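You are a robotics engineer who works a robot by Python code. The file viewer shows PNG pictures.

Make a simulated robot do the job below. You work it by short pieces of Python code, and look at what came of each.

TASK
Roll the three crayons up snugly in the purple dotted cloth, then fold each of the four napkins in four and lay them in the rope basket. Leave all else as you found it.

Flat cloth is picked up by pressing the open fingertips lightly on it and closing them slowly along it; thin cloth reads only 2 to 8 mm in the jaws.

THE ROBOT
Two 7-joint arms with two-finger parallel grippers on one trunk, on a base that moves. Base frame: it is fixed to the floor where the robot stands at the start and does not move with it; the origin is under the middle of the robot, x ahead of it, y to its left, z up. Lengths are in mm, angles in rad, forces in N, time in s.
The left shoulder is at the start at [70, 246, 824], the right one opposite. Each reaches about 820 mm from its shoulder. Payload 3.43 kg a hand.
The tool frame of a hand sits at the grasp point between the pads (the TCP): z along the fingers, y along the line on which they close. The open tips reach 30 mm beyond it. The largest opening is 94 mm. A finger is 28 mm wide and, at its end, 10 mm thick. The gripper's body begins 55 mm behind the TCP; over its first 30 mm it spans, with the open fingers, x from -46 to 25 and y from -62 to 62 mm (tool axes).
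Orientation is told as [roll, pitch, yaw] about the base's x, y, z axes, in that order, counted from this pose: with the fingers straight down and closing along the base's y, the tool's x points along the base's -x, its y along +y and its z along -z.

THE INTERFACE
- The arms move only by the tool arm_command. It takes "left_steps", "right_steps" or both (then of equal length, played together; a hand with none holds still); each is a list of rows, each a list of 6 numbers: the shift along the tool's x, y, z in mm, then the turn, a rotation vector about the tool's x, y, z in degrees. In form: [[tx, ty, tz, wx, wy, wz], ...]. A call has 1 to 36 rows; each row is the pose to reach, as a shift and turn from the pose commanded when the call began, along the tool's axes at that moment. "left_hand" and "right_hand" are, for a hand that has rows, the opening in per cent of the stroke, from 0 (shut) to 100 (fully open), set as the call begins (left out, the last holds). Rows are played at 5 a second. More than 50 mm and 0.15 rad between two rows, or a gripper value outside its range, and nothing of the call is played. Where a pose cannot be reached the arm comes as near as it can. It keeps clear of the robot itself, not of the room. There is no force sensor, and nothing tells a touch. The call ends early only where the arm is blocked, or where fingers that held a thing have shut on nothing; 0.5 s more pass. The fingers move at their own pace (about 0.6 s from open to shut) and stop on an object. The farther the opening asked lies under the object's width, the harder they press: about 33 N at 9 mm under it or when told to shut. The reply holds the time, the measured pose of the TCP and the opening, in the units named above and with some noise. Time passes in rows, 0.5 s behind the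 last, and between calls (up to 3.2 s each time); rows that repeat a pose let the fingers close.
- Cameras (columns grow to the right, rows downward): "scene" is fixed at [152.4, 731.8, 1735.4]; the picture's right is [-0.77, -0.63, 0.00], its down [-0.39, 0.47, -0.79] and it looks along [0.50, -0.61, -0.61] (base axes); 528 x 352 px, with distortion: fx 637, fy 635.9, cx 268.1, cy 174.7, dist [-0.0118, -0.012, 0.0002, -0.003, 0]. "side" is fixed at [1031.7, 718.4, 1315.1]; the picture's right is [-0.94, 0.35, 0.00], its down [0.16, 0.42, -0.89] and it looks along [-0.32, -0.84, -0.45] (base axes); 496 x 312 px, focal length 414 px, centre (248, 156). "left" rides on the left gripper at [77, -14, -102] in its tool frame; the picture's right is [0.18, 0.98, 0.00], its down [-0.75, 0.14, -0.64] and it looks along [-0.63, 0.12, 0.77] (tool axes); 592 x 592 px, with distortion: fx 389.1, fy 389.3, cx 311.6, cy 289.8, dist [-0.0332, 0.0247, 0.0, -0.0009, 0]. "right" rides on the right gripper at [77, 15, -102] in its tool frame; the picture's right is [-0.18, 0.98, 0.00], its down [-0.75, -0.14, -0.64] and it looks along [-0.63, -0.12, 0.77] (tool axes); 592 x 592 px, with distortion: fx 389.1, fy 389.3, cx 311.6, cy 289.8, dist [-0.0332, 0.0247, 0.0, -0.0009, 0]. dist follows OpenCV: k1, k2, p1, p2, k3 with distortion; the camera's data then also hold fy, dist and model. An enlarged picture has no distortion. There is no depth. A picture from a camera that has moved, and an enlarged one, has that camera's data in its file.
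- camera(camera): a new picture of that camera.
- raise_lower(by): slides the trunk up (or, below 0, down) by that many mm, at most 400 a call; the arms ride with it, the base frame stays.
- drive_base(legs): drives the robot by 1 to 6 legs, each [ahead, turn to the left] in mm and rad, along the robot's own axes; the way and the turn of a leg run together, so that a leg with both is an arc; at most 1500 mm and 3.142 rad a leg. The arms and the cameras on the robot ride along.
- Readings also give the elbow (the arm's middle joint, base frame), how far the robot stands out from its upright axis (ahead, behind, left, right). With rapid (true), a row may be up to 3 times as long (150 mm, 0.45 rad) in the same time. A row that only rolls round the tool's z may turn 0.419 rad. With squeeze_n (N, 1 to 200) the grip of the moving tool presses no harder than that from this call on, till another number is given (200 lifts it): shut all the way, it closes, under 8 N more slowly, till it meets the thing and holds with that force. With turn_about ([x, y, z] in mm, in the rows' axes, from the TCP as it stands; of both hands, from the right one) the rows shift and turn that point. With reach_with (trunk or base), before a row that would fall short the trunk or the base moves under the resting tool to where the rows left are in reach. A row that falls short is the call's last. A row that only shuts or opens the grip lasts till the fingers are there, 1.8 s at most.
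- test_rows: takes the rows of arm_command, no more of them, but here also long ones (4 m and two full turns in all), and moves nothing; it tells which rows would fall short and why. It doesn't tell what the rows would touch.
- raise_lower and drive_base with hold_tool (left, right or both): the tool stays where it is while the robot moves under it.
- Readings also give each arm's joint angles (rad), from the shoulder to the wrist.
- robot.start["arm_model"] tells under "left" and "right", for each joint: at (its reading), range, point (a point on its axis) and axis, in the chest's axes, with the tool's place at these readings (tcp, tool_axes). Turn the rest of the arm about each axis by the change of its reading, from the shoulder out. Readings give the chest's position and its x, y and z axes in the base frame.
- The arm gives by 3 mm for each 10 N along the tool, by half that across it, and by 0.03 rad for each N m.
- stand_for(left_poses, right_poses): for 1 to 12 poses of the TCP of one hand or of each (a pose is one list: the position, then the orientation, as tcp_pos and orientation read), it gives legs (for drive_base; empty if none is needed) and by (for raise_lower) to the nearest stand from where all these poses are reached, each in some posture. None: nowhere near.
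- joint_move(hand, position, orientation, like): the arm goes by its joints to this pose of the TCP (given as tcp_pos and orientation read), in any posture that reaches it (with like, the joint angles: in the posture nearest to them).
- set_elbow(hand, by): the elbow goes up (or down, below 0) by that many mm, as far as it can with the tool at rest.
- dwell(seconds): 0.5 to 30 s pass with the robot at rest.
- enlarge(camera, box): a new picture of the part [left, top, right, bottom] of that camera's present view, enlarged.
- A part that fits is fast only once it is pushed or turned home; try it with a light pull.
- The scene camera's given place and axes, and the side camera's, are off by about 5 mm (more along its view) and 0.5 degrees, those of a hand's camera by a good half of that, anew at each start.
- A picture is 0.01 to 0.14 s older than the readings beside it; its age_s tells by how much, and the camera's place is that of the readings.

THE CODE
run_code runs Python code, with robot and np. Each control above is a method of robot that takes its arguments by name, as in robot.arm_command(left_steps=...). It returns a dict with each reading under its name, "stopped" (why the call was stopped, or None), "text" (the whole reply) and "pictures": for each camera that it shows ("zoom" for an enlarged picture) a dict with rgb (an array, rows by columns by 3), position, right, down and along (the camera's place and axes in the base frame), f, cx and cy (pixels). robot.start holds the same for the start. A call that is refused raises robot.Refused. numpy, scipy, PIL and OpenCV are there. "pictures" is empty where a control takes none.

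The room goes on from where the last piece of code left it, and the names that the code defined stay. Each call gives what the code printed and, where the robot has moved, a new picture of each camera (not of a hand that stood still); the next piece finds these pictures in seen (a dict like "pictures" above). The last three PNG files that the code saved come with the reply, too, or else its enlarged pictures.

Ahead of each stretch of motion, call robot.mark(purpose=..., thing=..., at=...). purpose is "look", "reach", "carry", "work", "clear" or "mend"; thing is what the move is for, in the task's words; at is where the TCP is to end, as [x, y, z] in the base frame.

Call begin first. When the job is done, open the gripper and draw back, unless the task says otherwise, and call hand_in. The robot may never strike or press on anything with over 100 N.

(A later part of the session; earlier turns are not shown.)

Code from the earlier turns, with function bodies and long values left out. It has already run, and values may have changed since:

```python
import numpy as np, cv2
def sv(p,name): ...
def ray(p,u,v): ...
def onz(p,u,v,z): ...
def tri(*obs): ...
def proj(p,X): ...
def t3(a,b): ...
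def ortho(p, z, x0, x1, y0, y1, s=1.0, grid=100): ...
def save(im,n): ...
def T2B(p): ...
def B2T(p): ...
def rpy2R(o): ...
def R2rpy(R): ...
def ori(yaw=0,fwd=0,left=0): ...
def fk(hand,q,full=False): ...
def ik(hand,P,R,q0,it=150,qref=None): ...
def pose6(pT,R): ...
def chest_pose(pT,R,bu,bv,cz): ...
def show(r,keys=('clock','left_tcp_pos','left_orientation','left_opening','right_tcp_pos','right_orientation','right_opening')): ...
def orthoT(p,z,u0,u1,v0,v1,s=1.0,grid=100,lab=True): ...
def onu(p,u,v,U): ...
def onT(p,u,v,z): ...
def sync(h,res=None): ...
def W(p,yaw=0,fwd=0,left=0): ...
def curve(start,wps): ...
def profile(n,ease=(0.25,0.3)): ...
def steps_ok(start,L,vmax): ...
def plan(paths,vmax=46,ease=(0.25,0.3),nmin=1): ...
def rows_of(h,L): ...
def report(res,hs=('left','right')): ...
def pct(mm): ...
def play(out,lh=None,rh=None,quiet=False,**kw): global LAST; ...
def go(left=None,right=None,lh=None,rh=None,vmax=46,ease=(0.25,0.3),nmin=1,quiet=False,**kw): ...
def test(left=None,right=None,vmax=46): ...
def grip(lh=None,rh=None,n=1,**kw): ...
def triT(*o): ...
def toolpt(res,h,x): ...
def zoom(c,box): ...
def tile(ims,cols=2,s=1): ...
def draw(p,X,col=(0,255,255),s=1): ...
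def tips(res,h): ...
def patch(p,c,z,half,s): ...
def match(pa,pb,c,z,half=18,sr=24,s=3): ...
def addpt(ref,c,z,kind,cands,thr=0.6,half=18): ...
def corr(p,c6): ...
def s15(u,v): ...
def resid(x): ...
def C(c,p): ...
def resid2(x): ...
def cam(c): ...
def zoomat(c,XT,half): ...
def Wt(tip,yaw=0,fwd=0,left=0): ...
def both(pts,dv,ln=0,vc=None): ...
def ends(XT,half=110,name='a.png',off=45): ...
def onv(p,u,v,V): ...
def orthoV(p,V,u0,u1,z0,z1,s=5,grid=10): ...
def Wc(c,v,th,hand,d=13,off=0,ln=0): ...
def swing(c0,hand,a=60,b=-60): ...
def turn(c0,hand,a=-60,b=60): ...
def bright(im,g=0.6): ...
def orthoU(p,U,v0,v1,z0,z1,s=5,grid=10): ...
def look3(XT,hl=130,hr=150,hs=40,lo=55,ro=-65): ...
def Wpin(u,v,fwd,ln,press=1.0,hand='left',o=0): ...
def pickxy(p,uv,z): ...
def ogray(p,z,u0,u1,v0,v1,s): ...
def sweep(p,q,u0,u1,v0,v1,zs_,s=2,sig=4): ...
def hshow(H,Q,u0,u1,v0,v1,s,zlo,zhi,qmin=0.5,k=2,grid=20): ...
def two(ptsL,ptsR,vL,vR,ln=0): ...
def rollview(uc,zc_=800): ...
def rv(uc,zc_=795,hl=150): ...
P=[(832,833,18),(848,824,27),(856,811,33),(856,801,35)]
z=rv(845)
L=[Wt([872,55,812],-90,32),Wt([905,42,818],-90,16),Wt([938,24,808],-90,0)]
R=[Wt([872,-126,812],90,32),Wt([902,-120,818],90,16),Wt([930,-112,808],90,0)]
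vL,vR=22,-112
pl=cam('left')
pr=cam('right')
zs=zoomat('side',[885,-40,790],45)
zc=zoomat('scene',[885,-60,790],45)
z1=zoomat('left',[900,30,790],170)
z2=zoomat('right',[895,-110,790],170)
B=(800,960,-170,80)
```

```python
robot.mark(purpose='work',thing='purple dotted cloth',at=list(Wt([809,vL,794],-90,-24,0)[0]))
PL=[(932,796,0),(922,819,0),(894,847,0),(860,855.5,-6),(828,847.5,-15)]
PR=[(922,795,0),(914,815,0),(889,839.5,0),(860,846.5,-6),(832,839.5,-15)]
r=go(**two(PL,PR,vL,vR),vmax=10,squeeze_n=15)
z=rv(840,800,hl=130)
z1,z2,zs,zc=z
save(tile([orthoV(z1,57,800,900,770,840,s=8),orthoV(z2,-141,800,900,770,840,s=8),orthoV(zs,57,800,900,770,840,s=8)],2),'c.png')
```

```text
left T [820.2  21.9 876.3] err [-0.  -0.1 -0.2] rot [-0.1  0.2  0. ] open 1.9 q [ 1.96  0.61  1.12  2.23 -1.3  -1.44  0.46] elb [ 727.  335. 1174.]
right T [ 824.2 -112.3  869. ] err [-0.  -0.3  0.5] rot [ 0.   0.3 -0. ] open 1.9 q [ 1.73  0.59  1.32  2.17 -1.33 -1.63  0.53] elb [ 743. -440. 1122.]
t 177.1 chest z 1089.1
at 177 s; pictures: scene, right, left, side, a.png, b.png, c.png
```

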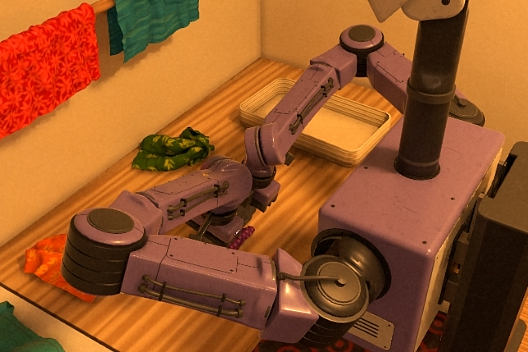

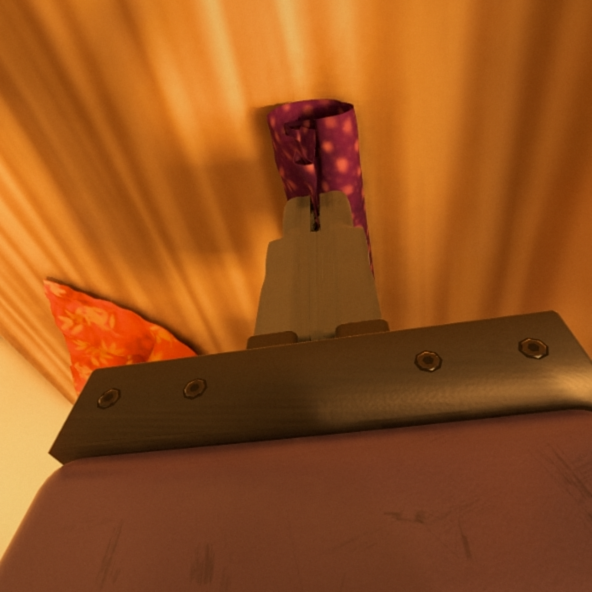

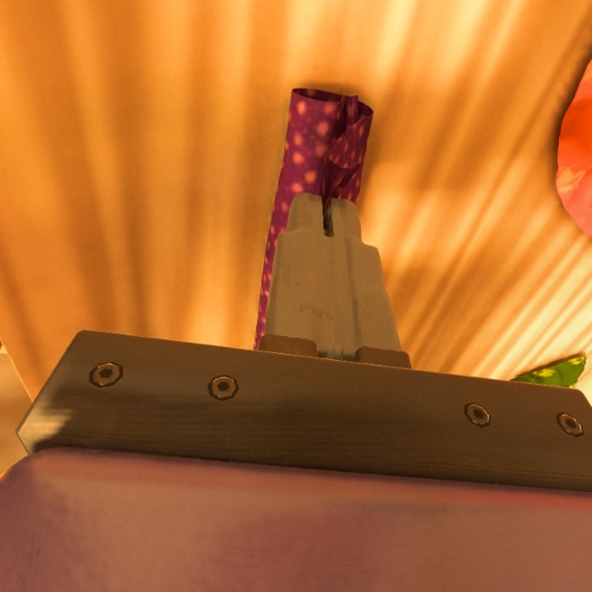

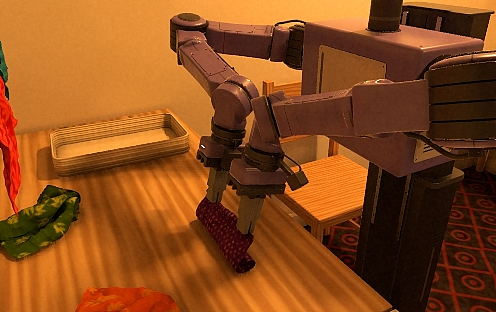

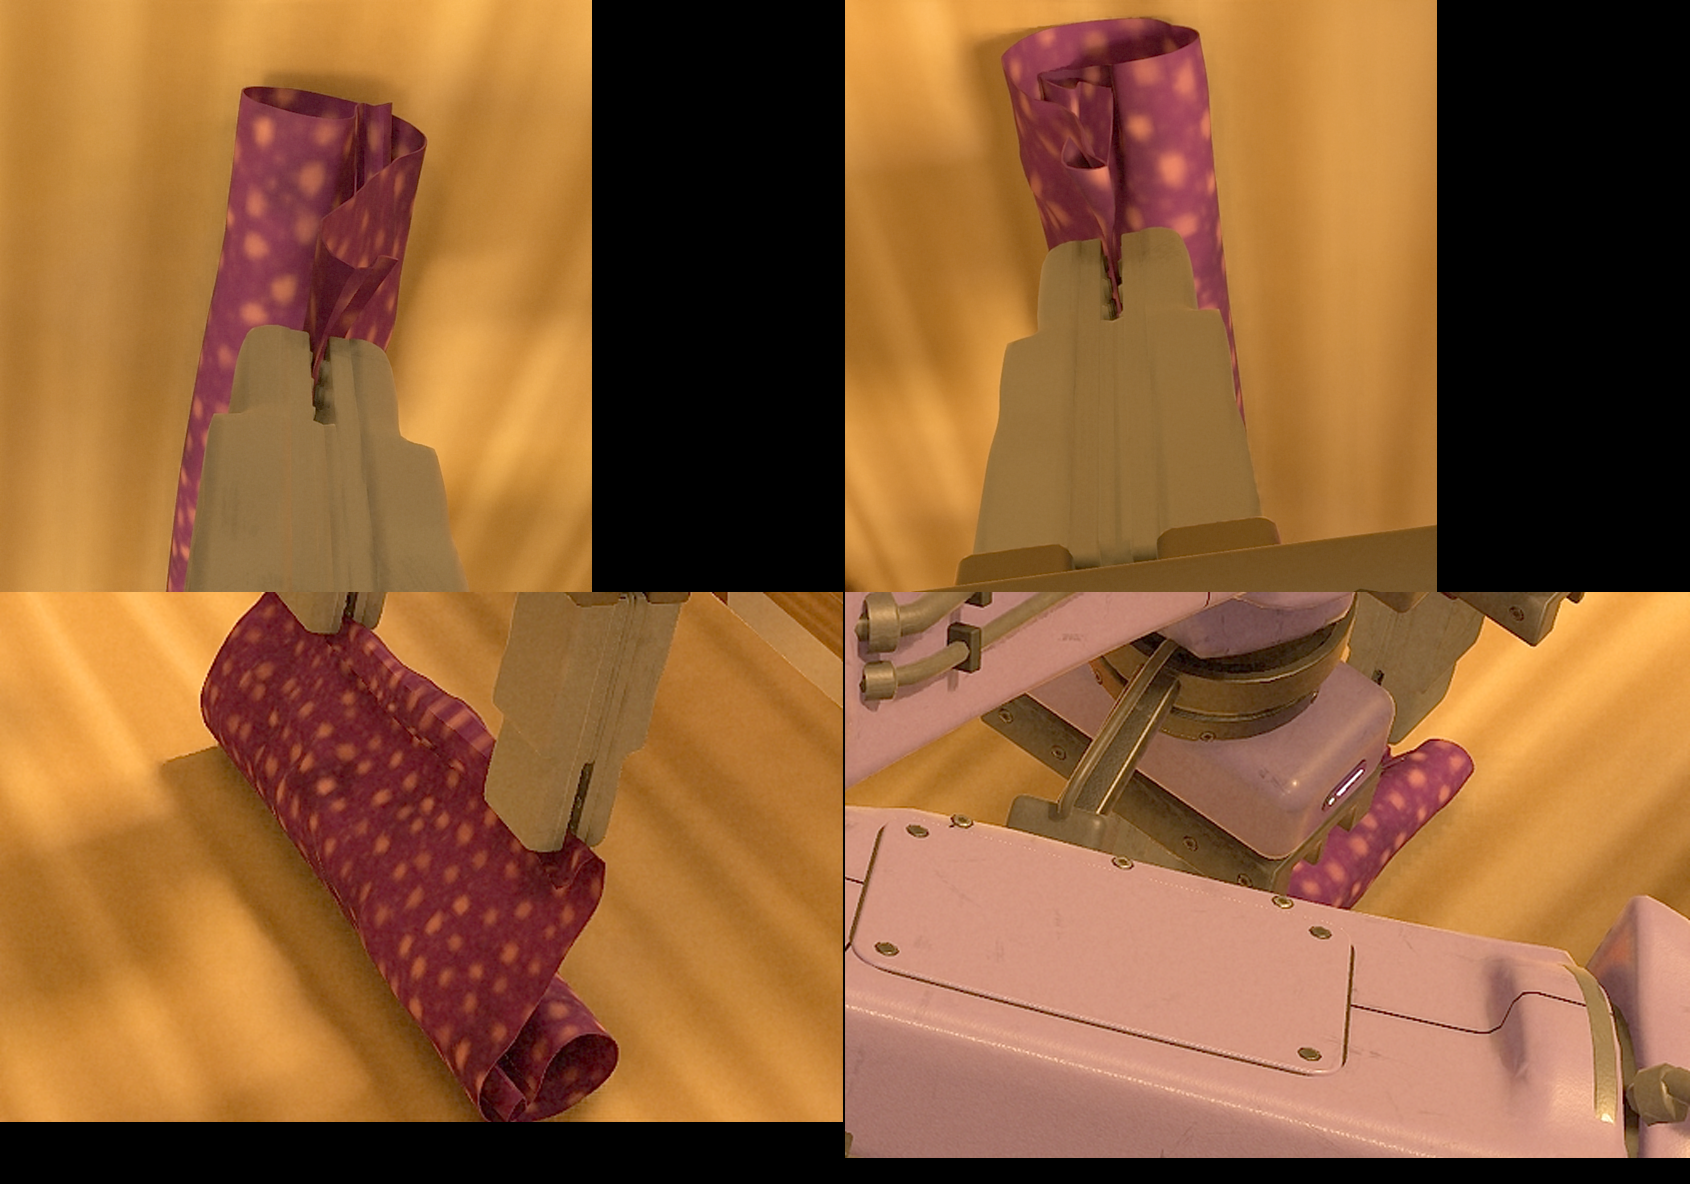

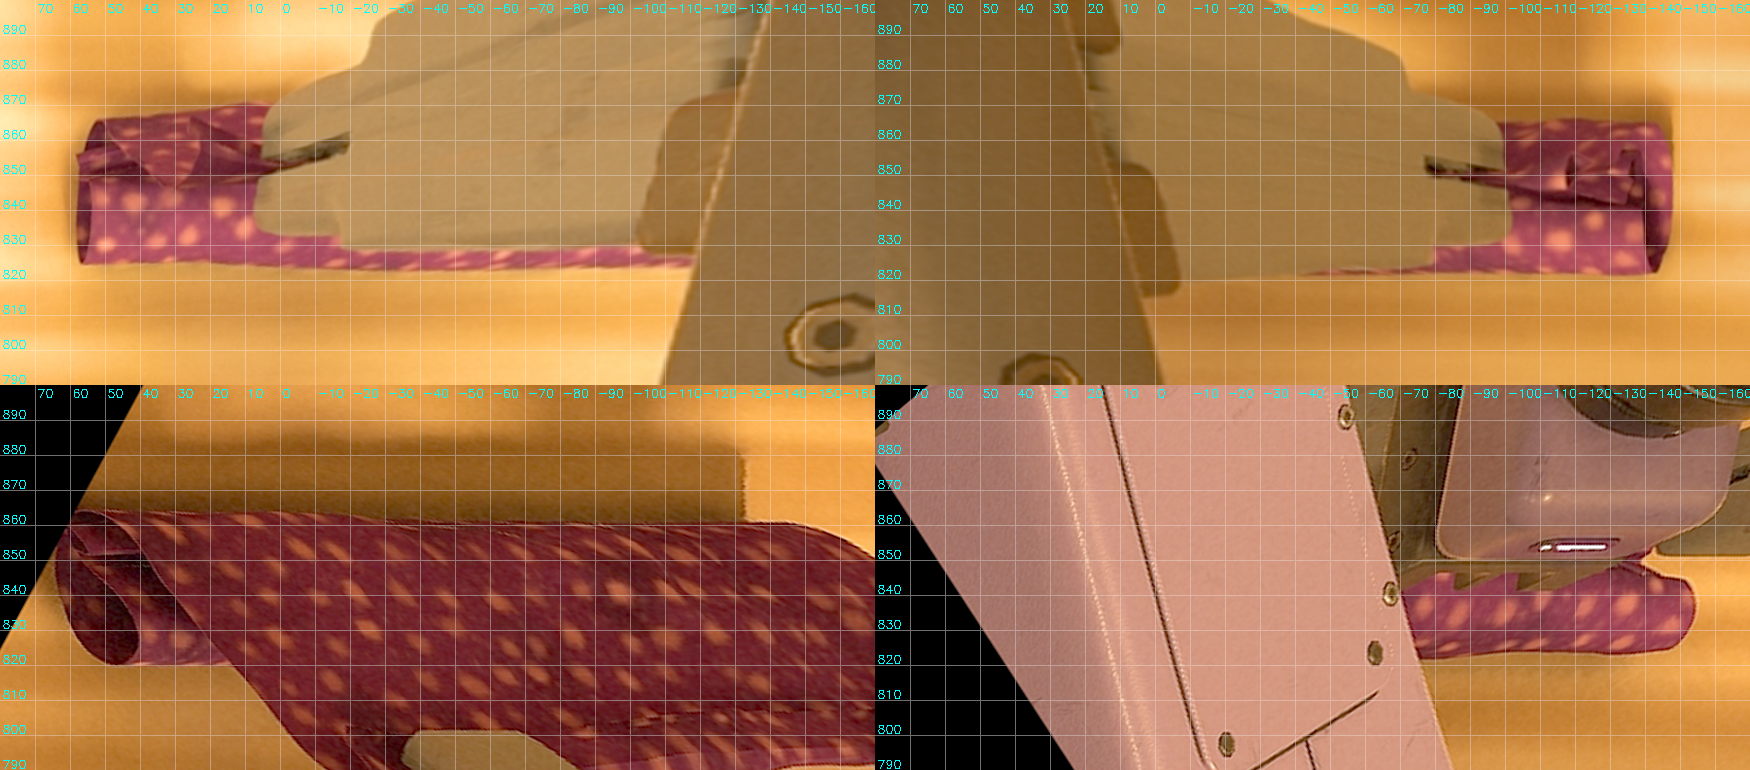

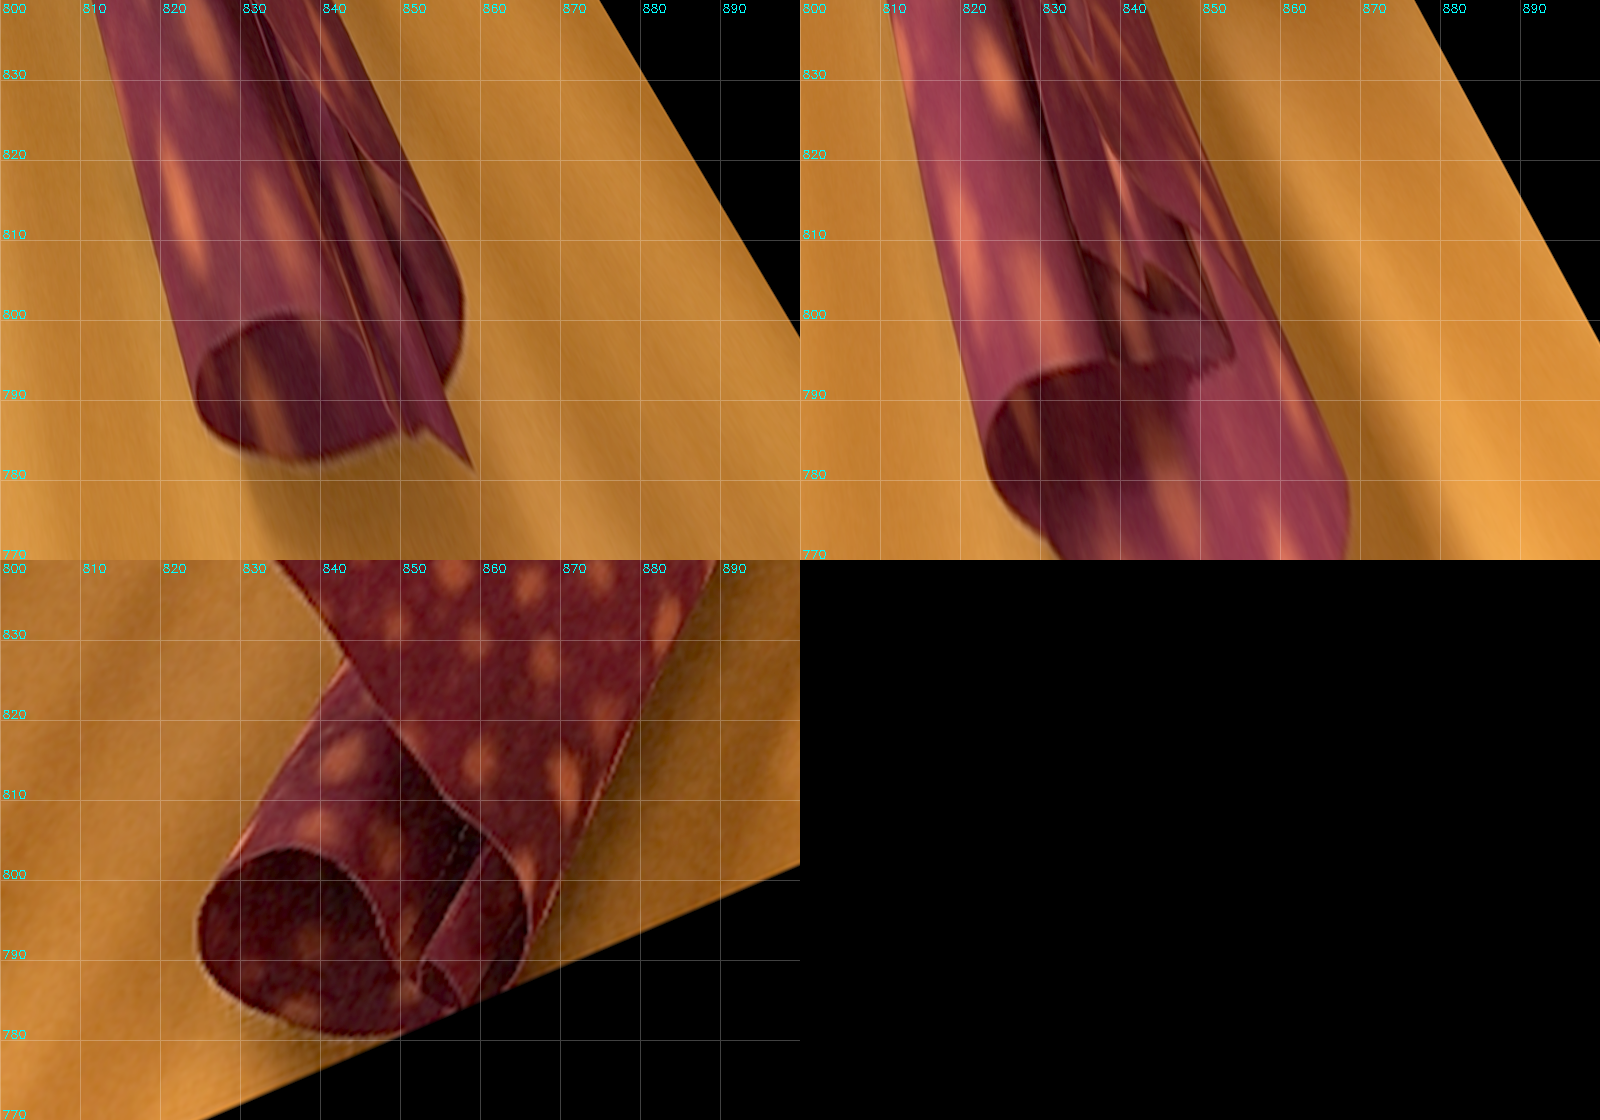

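```python
PL=[(812,833,-21),(805,815,-25),(806,802,-26)]
PR=[(819,827,-21),(813,813,-25),(813.5,803,-26)]
r=go(**two(PL,PR,vL,vR),vmax=6)
z=rv(835,798,hl=130)
z1,z2,zs,zc=z
save(tile([orthoV(z1,57,790,890,770,840,s=8),orthoV(z2,-141,790,890,770,840,s=8),orthoV(zs,57,790,890,770,840,s=8)],2),'c.png')
```

```text
left T [792.8  21.7 829.2] err [-0.1 -0.3  0.2] rot [-0.1  0.1  0.2] open 1.9 q [ 1.88  0.54  1.    2.37 -1.71 -1.47  0.82] elb [ 742.  318. 1154.]
right T [ 800.  -112.3  829.8] err [-0.4 -0.3 -0.2] rot [-0.1  0.2 -0. ] open 1.9 q [ 1.65  0.56  1.2   2.31 -1.68 -1.67  0.8 ] elb [ 749. -431. 1100.]
t 180.5 chest z 1089.1
at 181 s; pictures: scene, right, left, side, a.png, b.png, c.png
```

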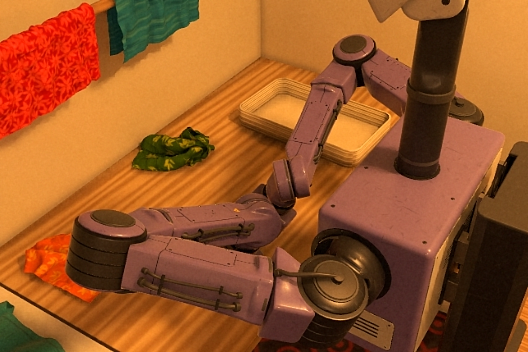

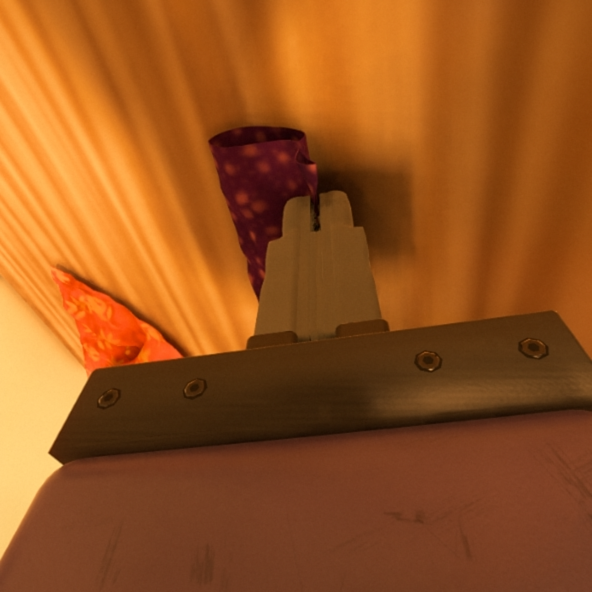

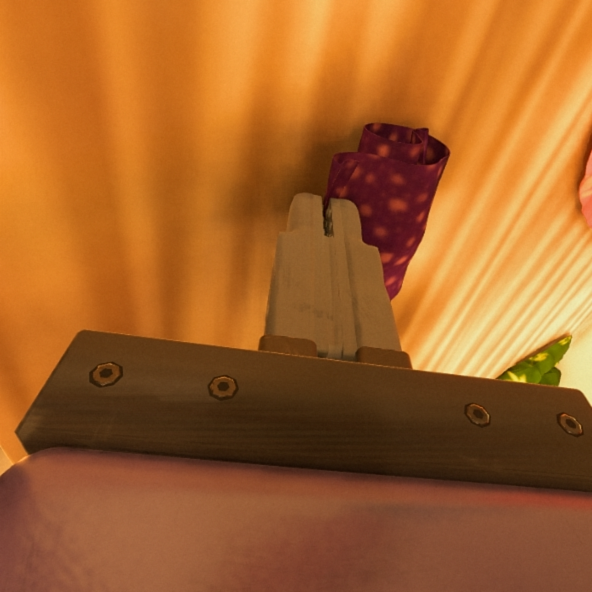

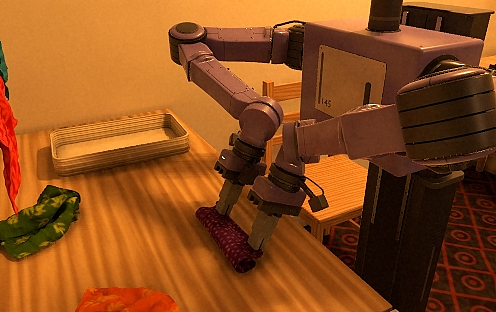

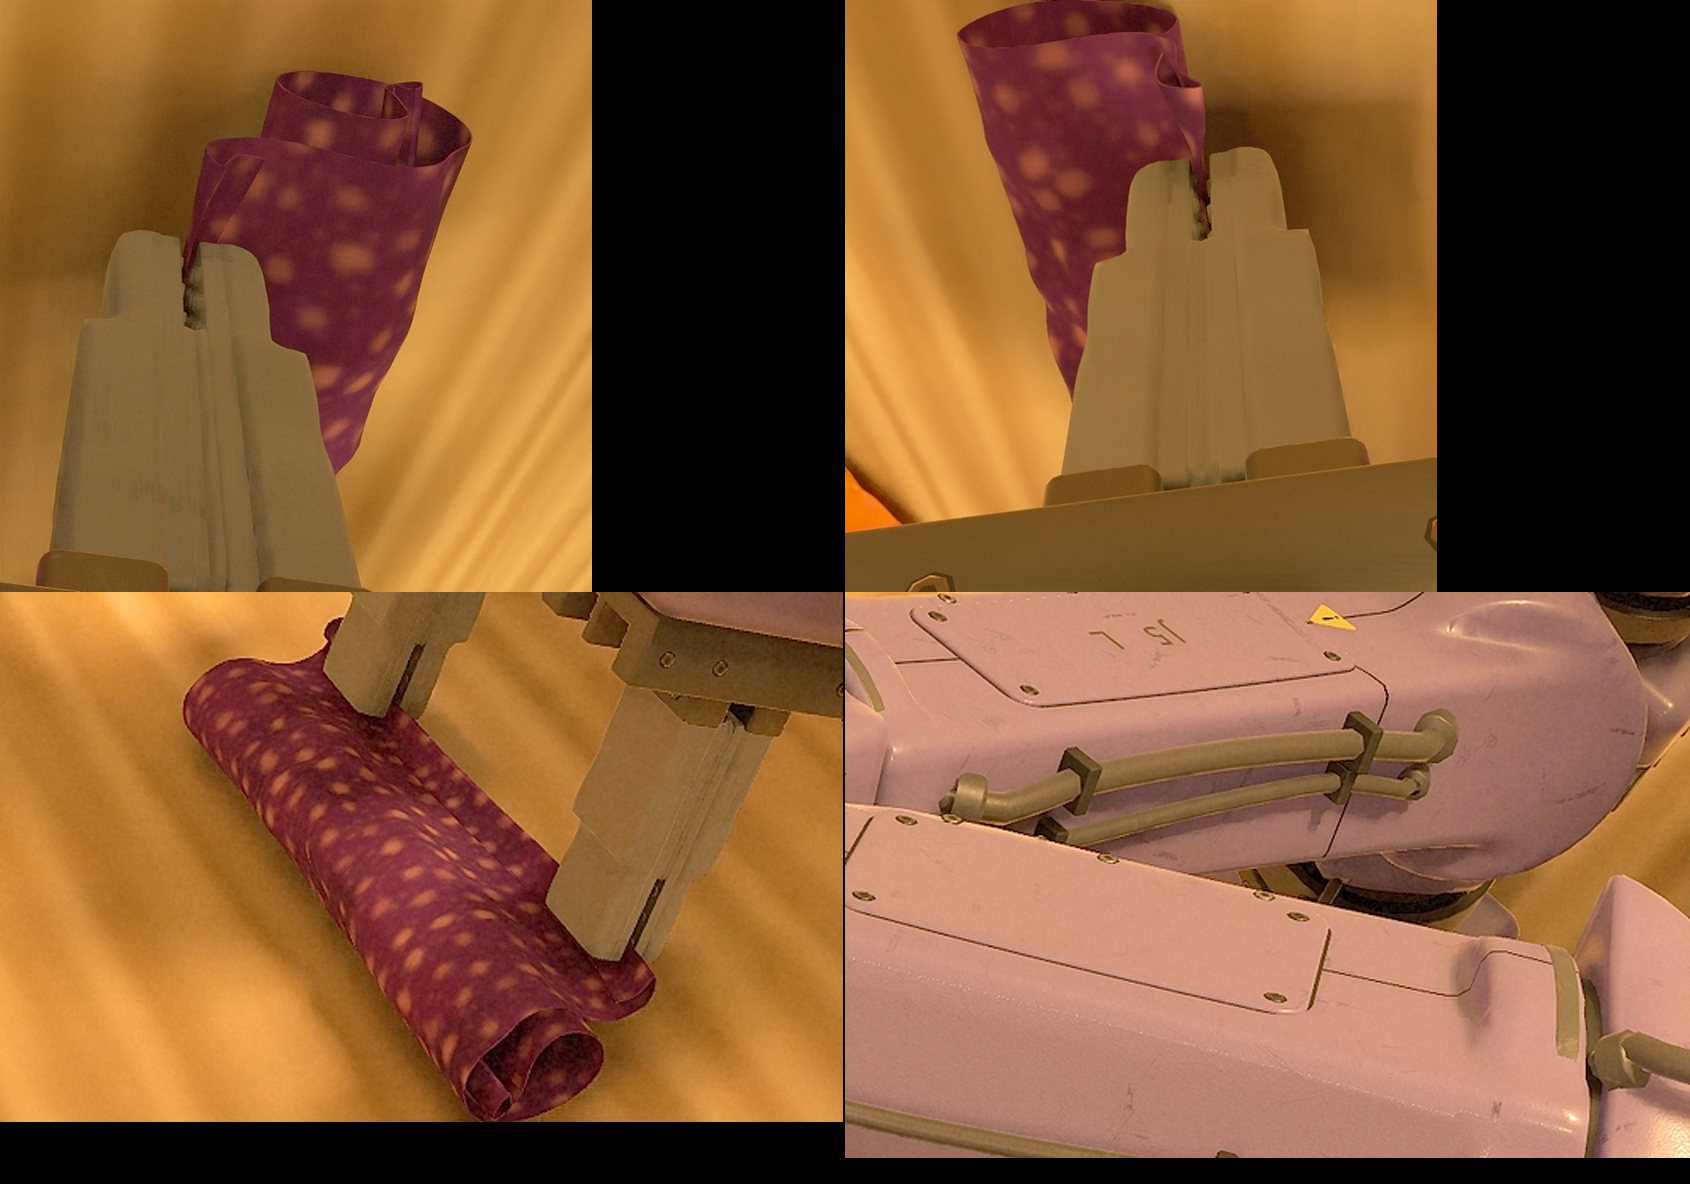

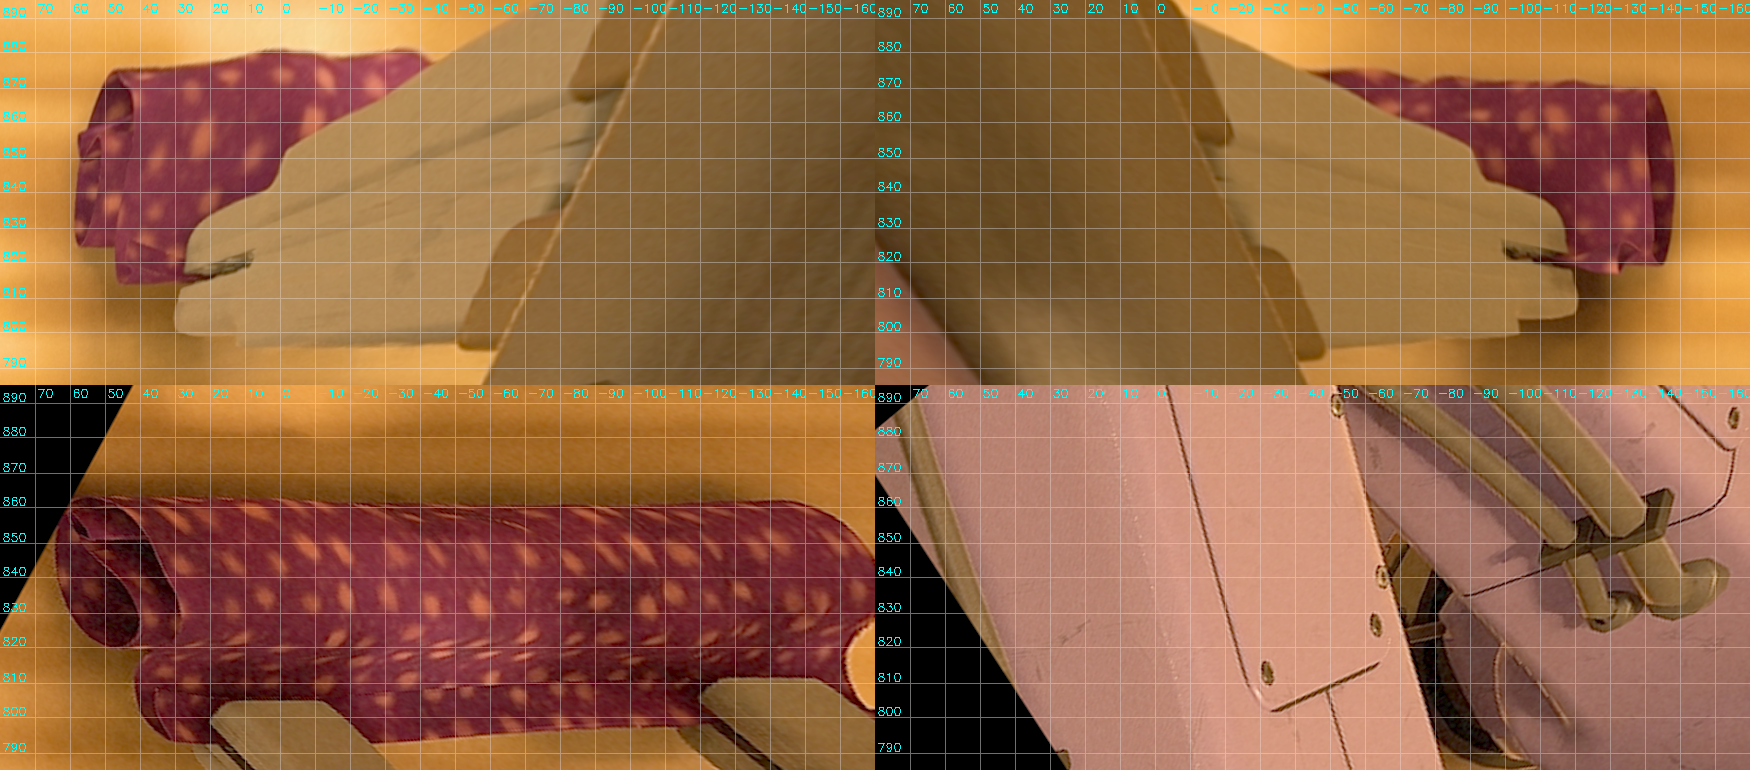

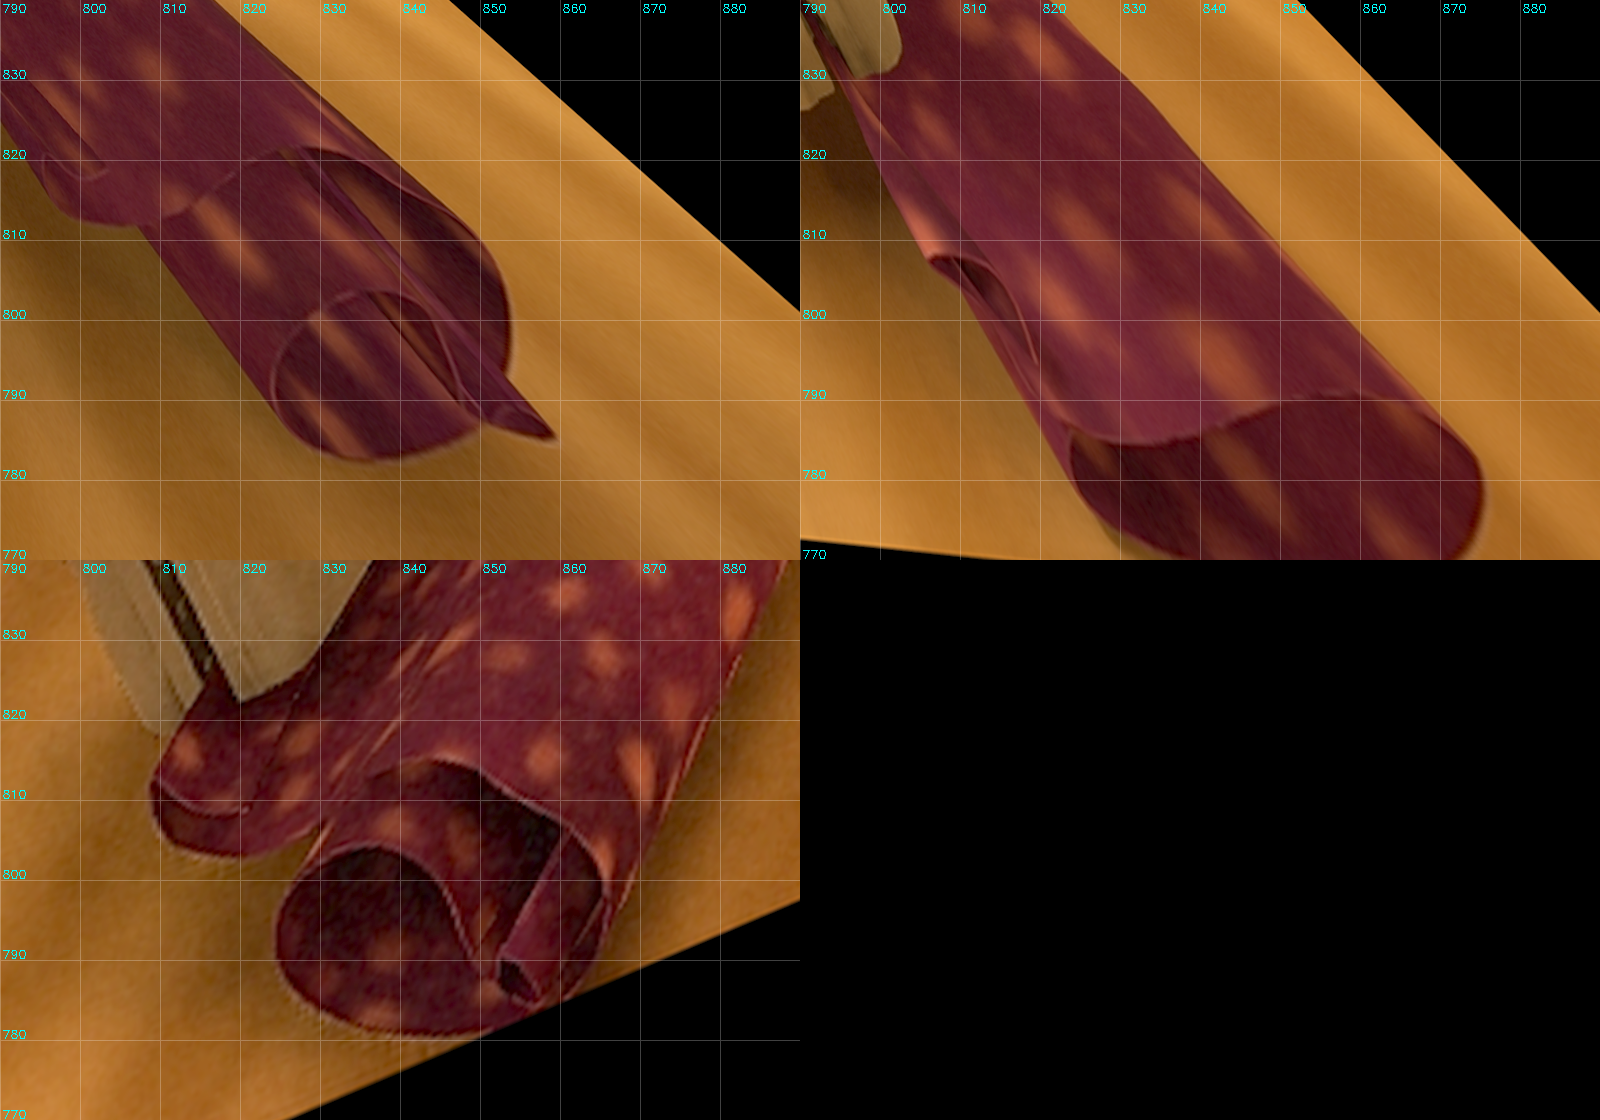

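```python
PL=[(804,795,-27),(804.5,789.5,-27)]
PR=[(810.5,796,-27),(811,791,-27)]
r=go(**two(PL,PR,vL,vR),vmax=3.5)
z=rv(835,798,hl=130)
z1,z2,zs,zc=z
save(tile([orthoV(z1,57,790,890,770,840,s=8),orthoV(z2,-141,790,890,770,840,s=8),orthoV(zs,57,790,890,770,840,s=8)],2),'c.png')
```

```text
left T [791.   21.8 816.5] err [ 0.2 -0.2  0.3] rot [-0.   0.1  0.2] open 1.9 q [ 1.86  0.52  0.97  2.37 -1.78 -1.47  0.87] elb [ 747.  313. 1147.]
right T [ 797.  -112.3  817.5] err [-0.4 -0.3 -0.2] rot [-0.1  0.2 -0. ] open 1.9 q [ 1.63  0.55  1.17  2.31 -1.74 -1.67  0.83] elb [ 750. -428. 1094.]
t 181.9 chest z 1089.1
at 182 s; pictures: scene, right, left, side, a.png, b.png, c.png
```

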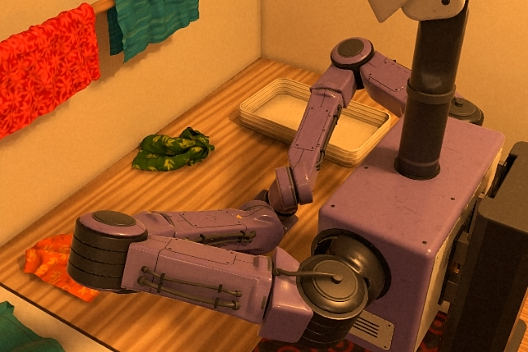

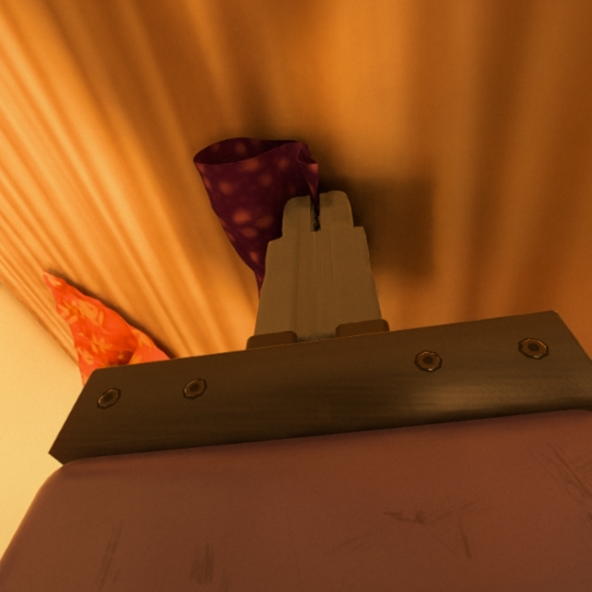

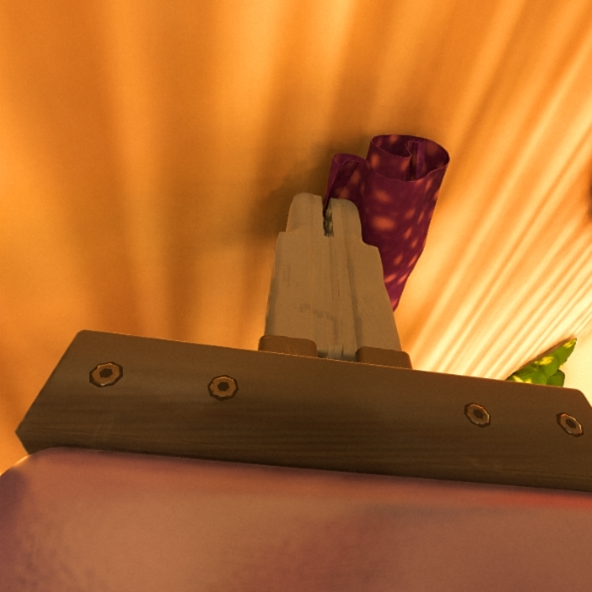

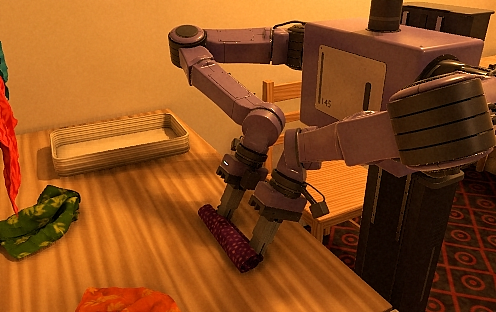

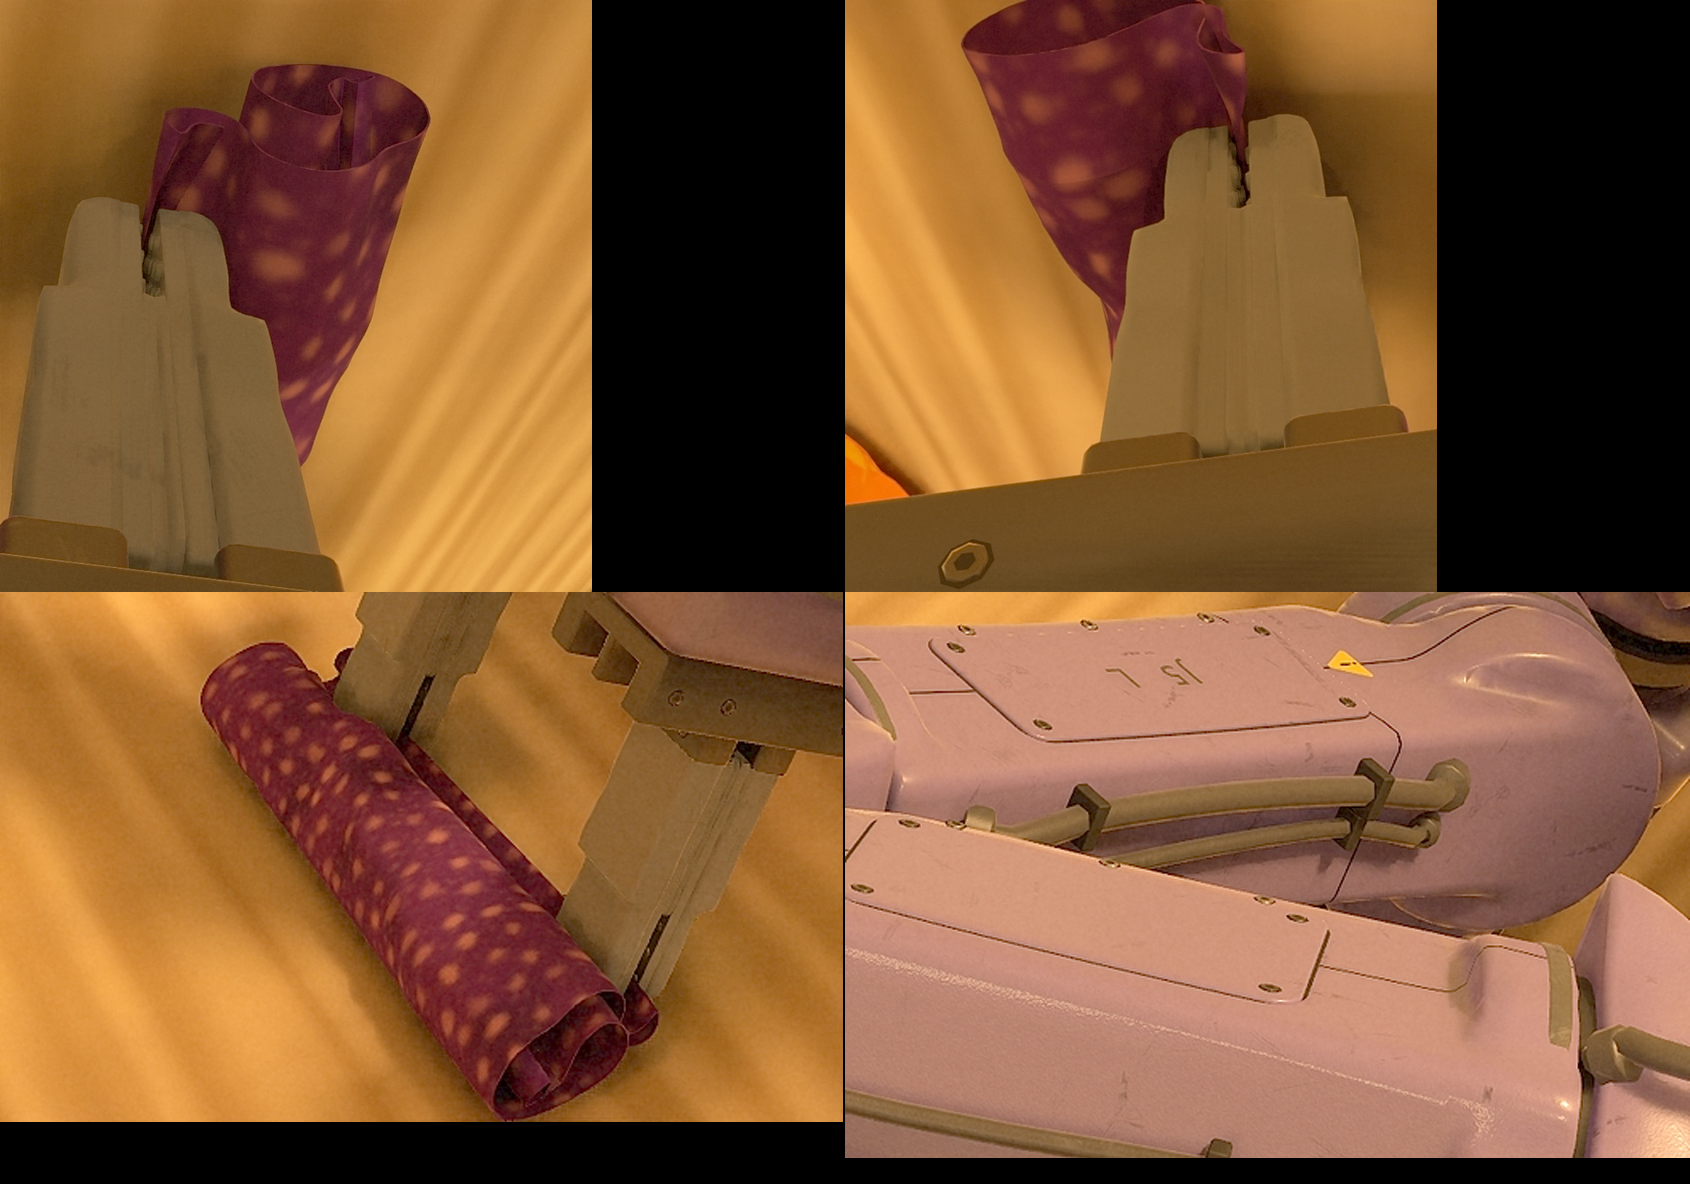

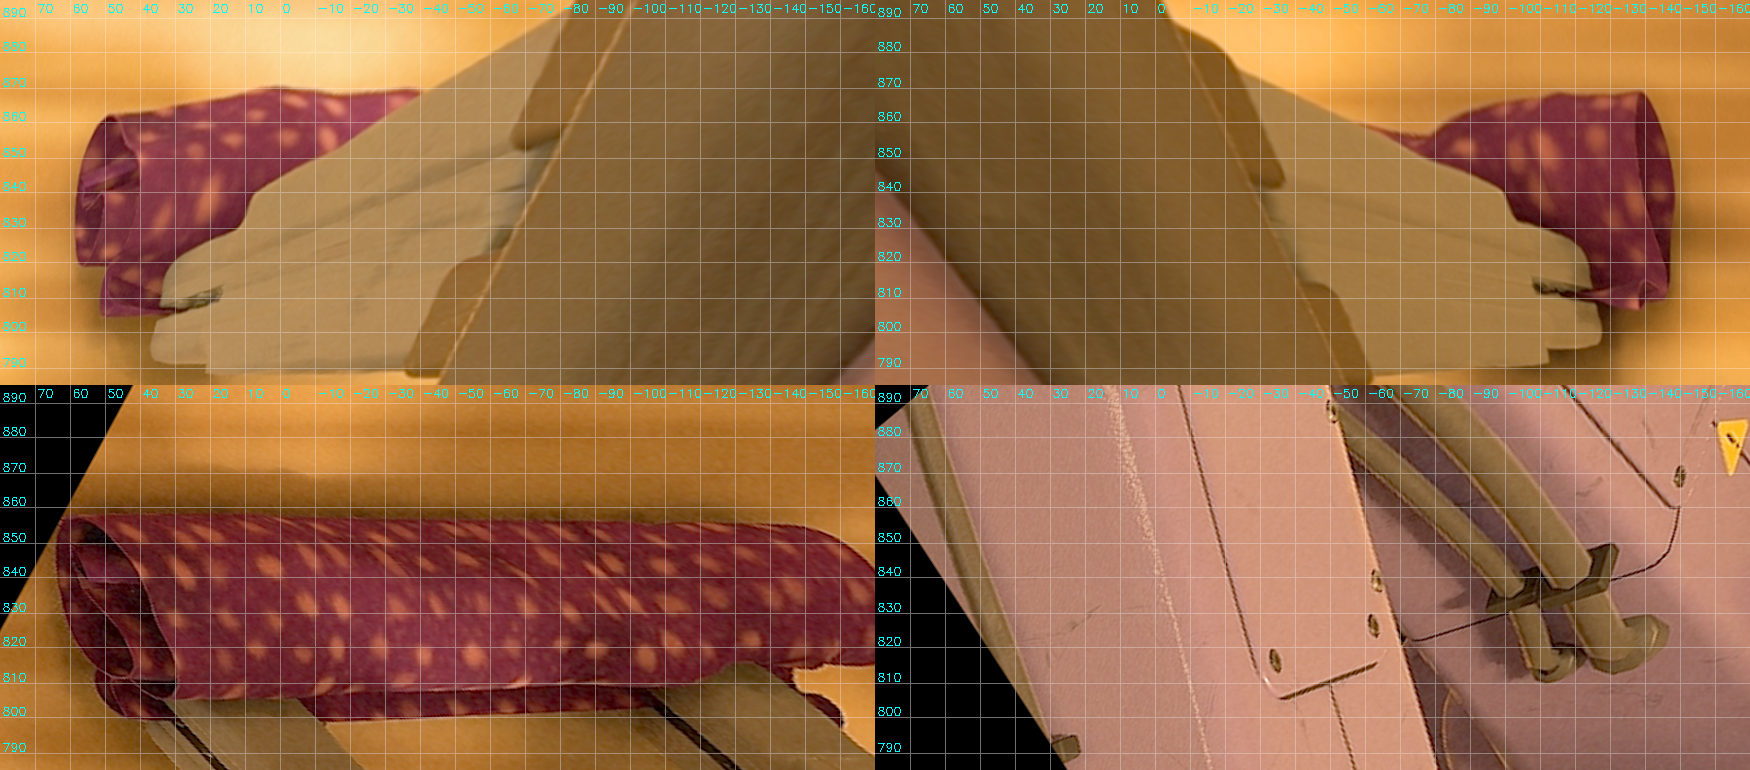

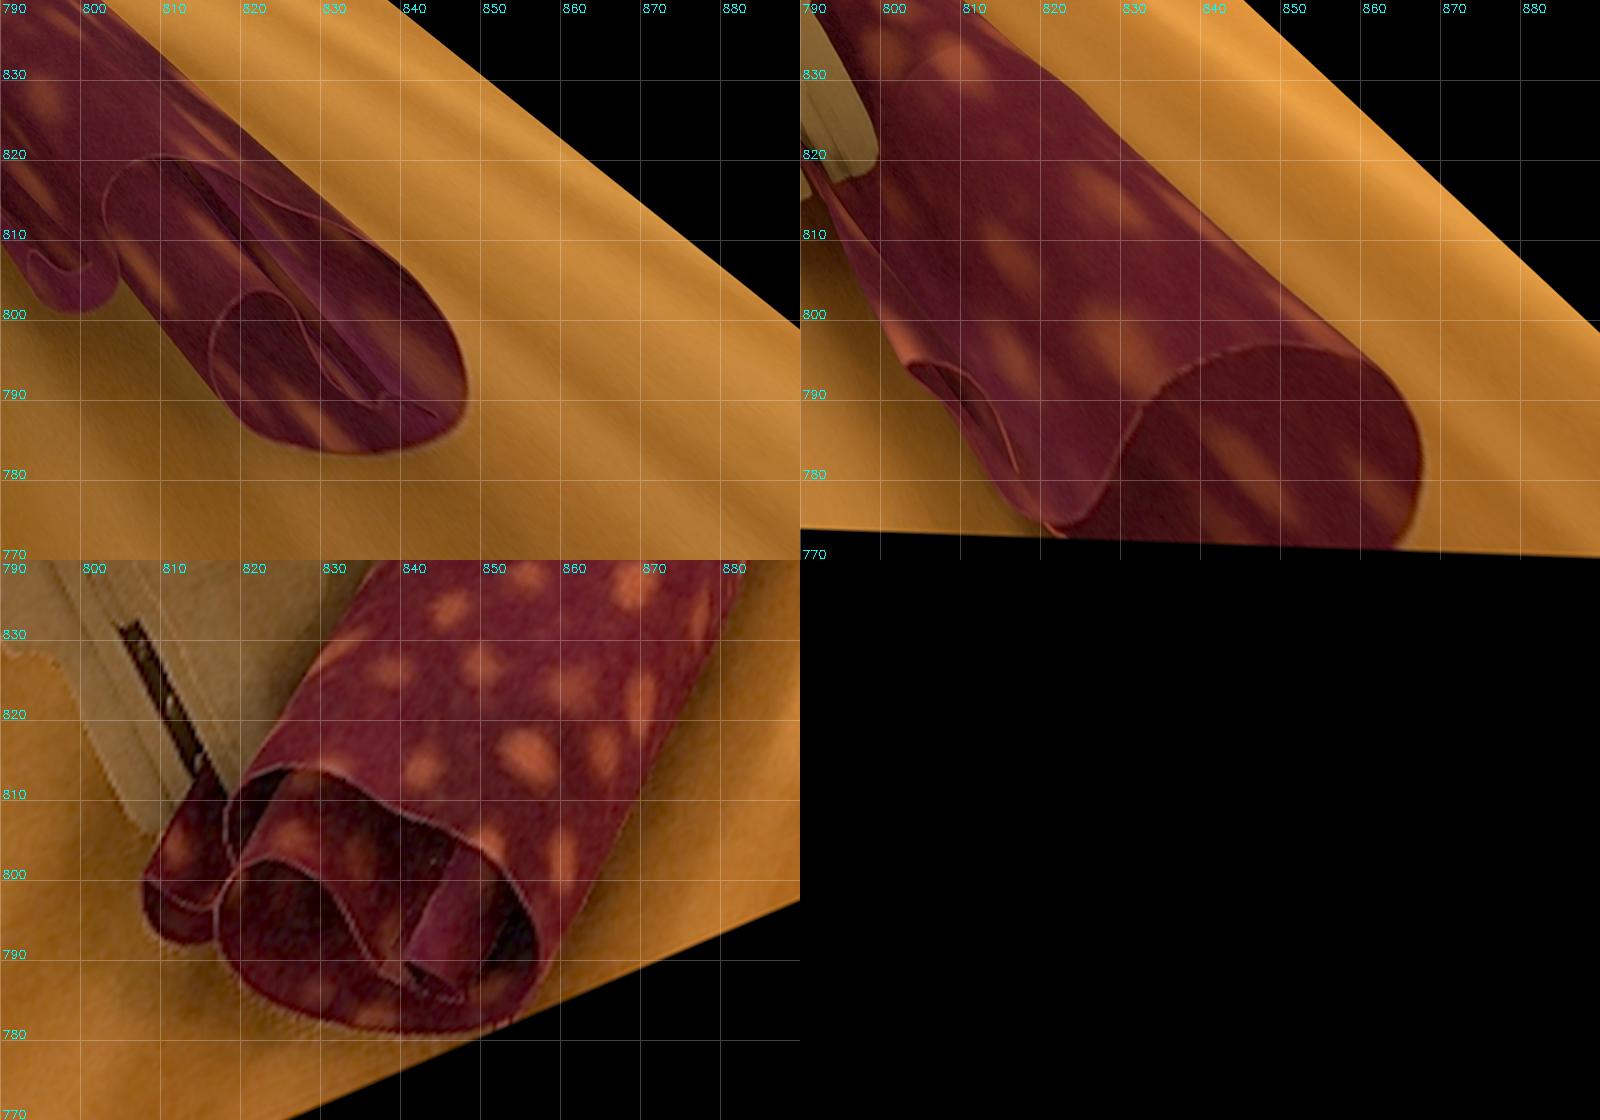

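```python
robot.mark(purpose='work',thing='purple dotted cloth',at=list(Wt([772,vL,783],-90,-5,0)[0]))
r=go(**two([(801,785,-14)],[(806,785,-14)],vL,vR),vmax=4,nmin=3,quiet=True)
r=go(**two([(795,785,-5)],[(800,785,-5)],vL,vR),lh=16,rh=16,vmax=4,nmin=2)
z=rv(820,792,hl=110)
z1,z2,zs,zc=z
save(tile([orthoV(z1,52,780,880,770,830,s=8),orthoV(z2,-143,780,880,770,830,s=8),orthoV(zs,52,780,880,770,830,s=8)],2),'c.png')
```

```text
left T [792.6  21.3 814.6] err [ 0.2 -0.7 -0.3] rot [ 0.  -0.2  0. ] open 16.0 q [ 1.83  0.57  1.06  2.18 -1.31 -1.35  0.41] elb [ 742.  325. 1143.]
right T [ 797.5 -112.7  815.4] err [ 0.1 -0.7  0.5] rot [0.2 0.1 0.1] open 16.0 q [ 1.62  0.58  1.27  2.12 -1.32 -1.56  0.47] elb [ 746. -435. 1093.]
t 184.7 chest z 1090.3
at 185 s; pictures: scene, right, left, side, a.png, b.png, c.png
```

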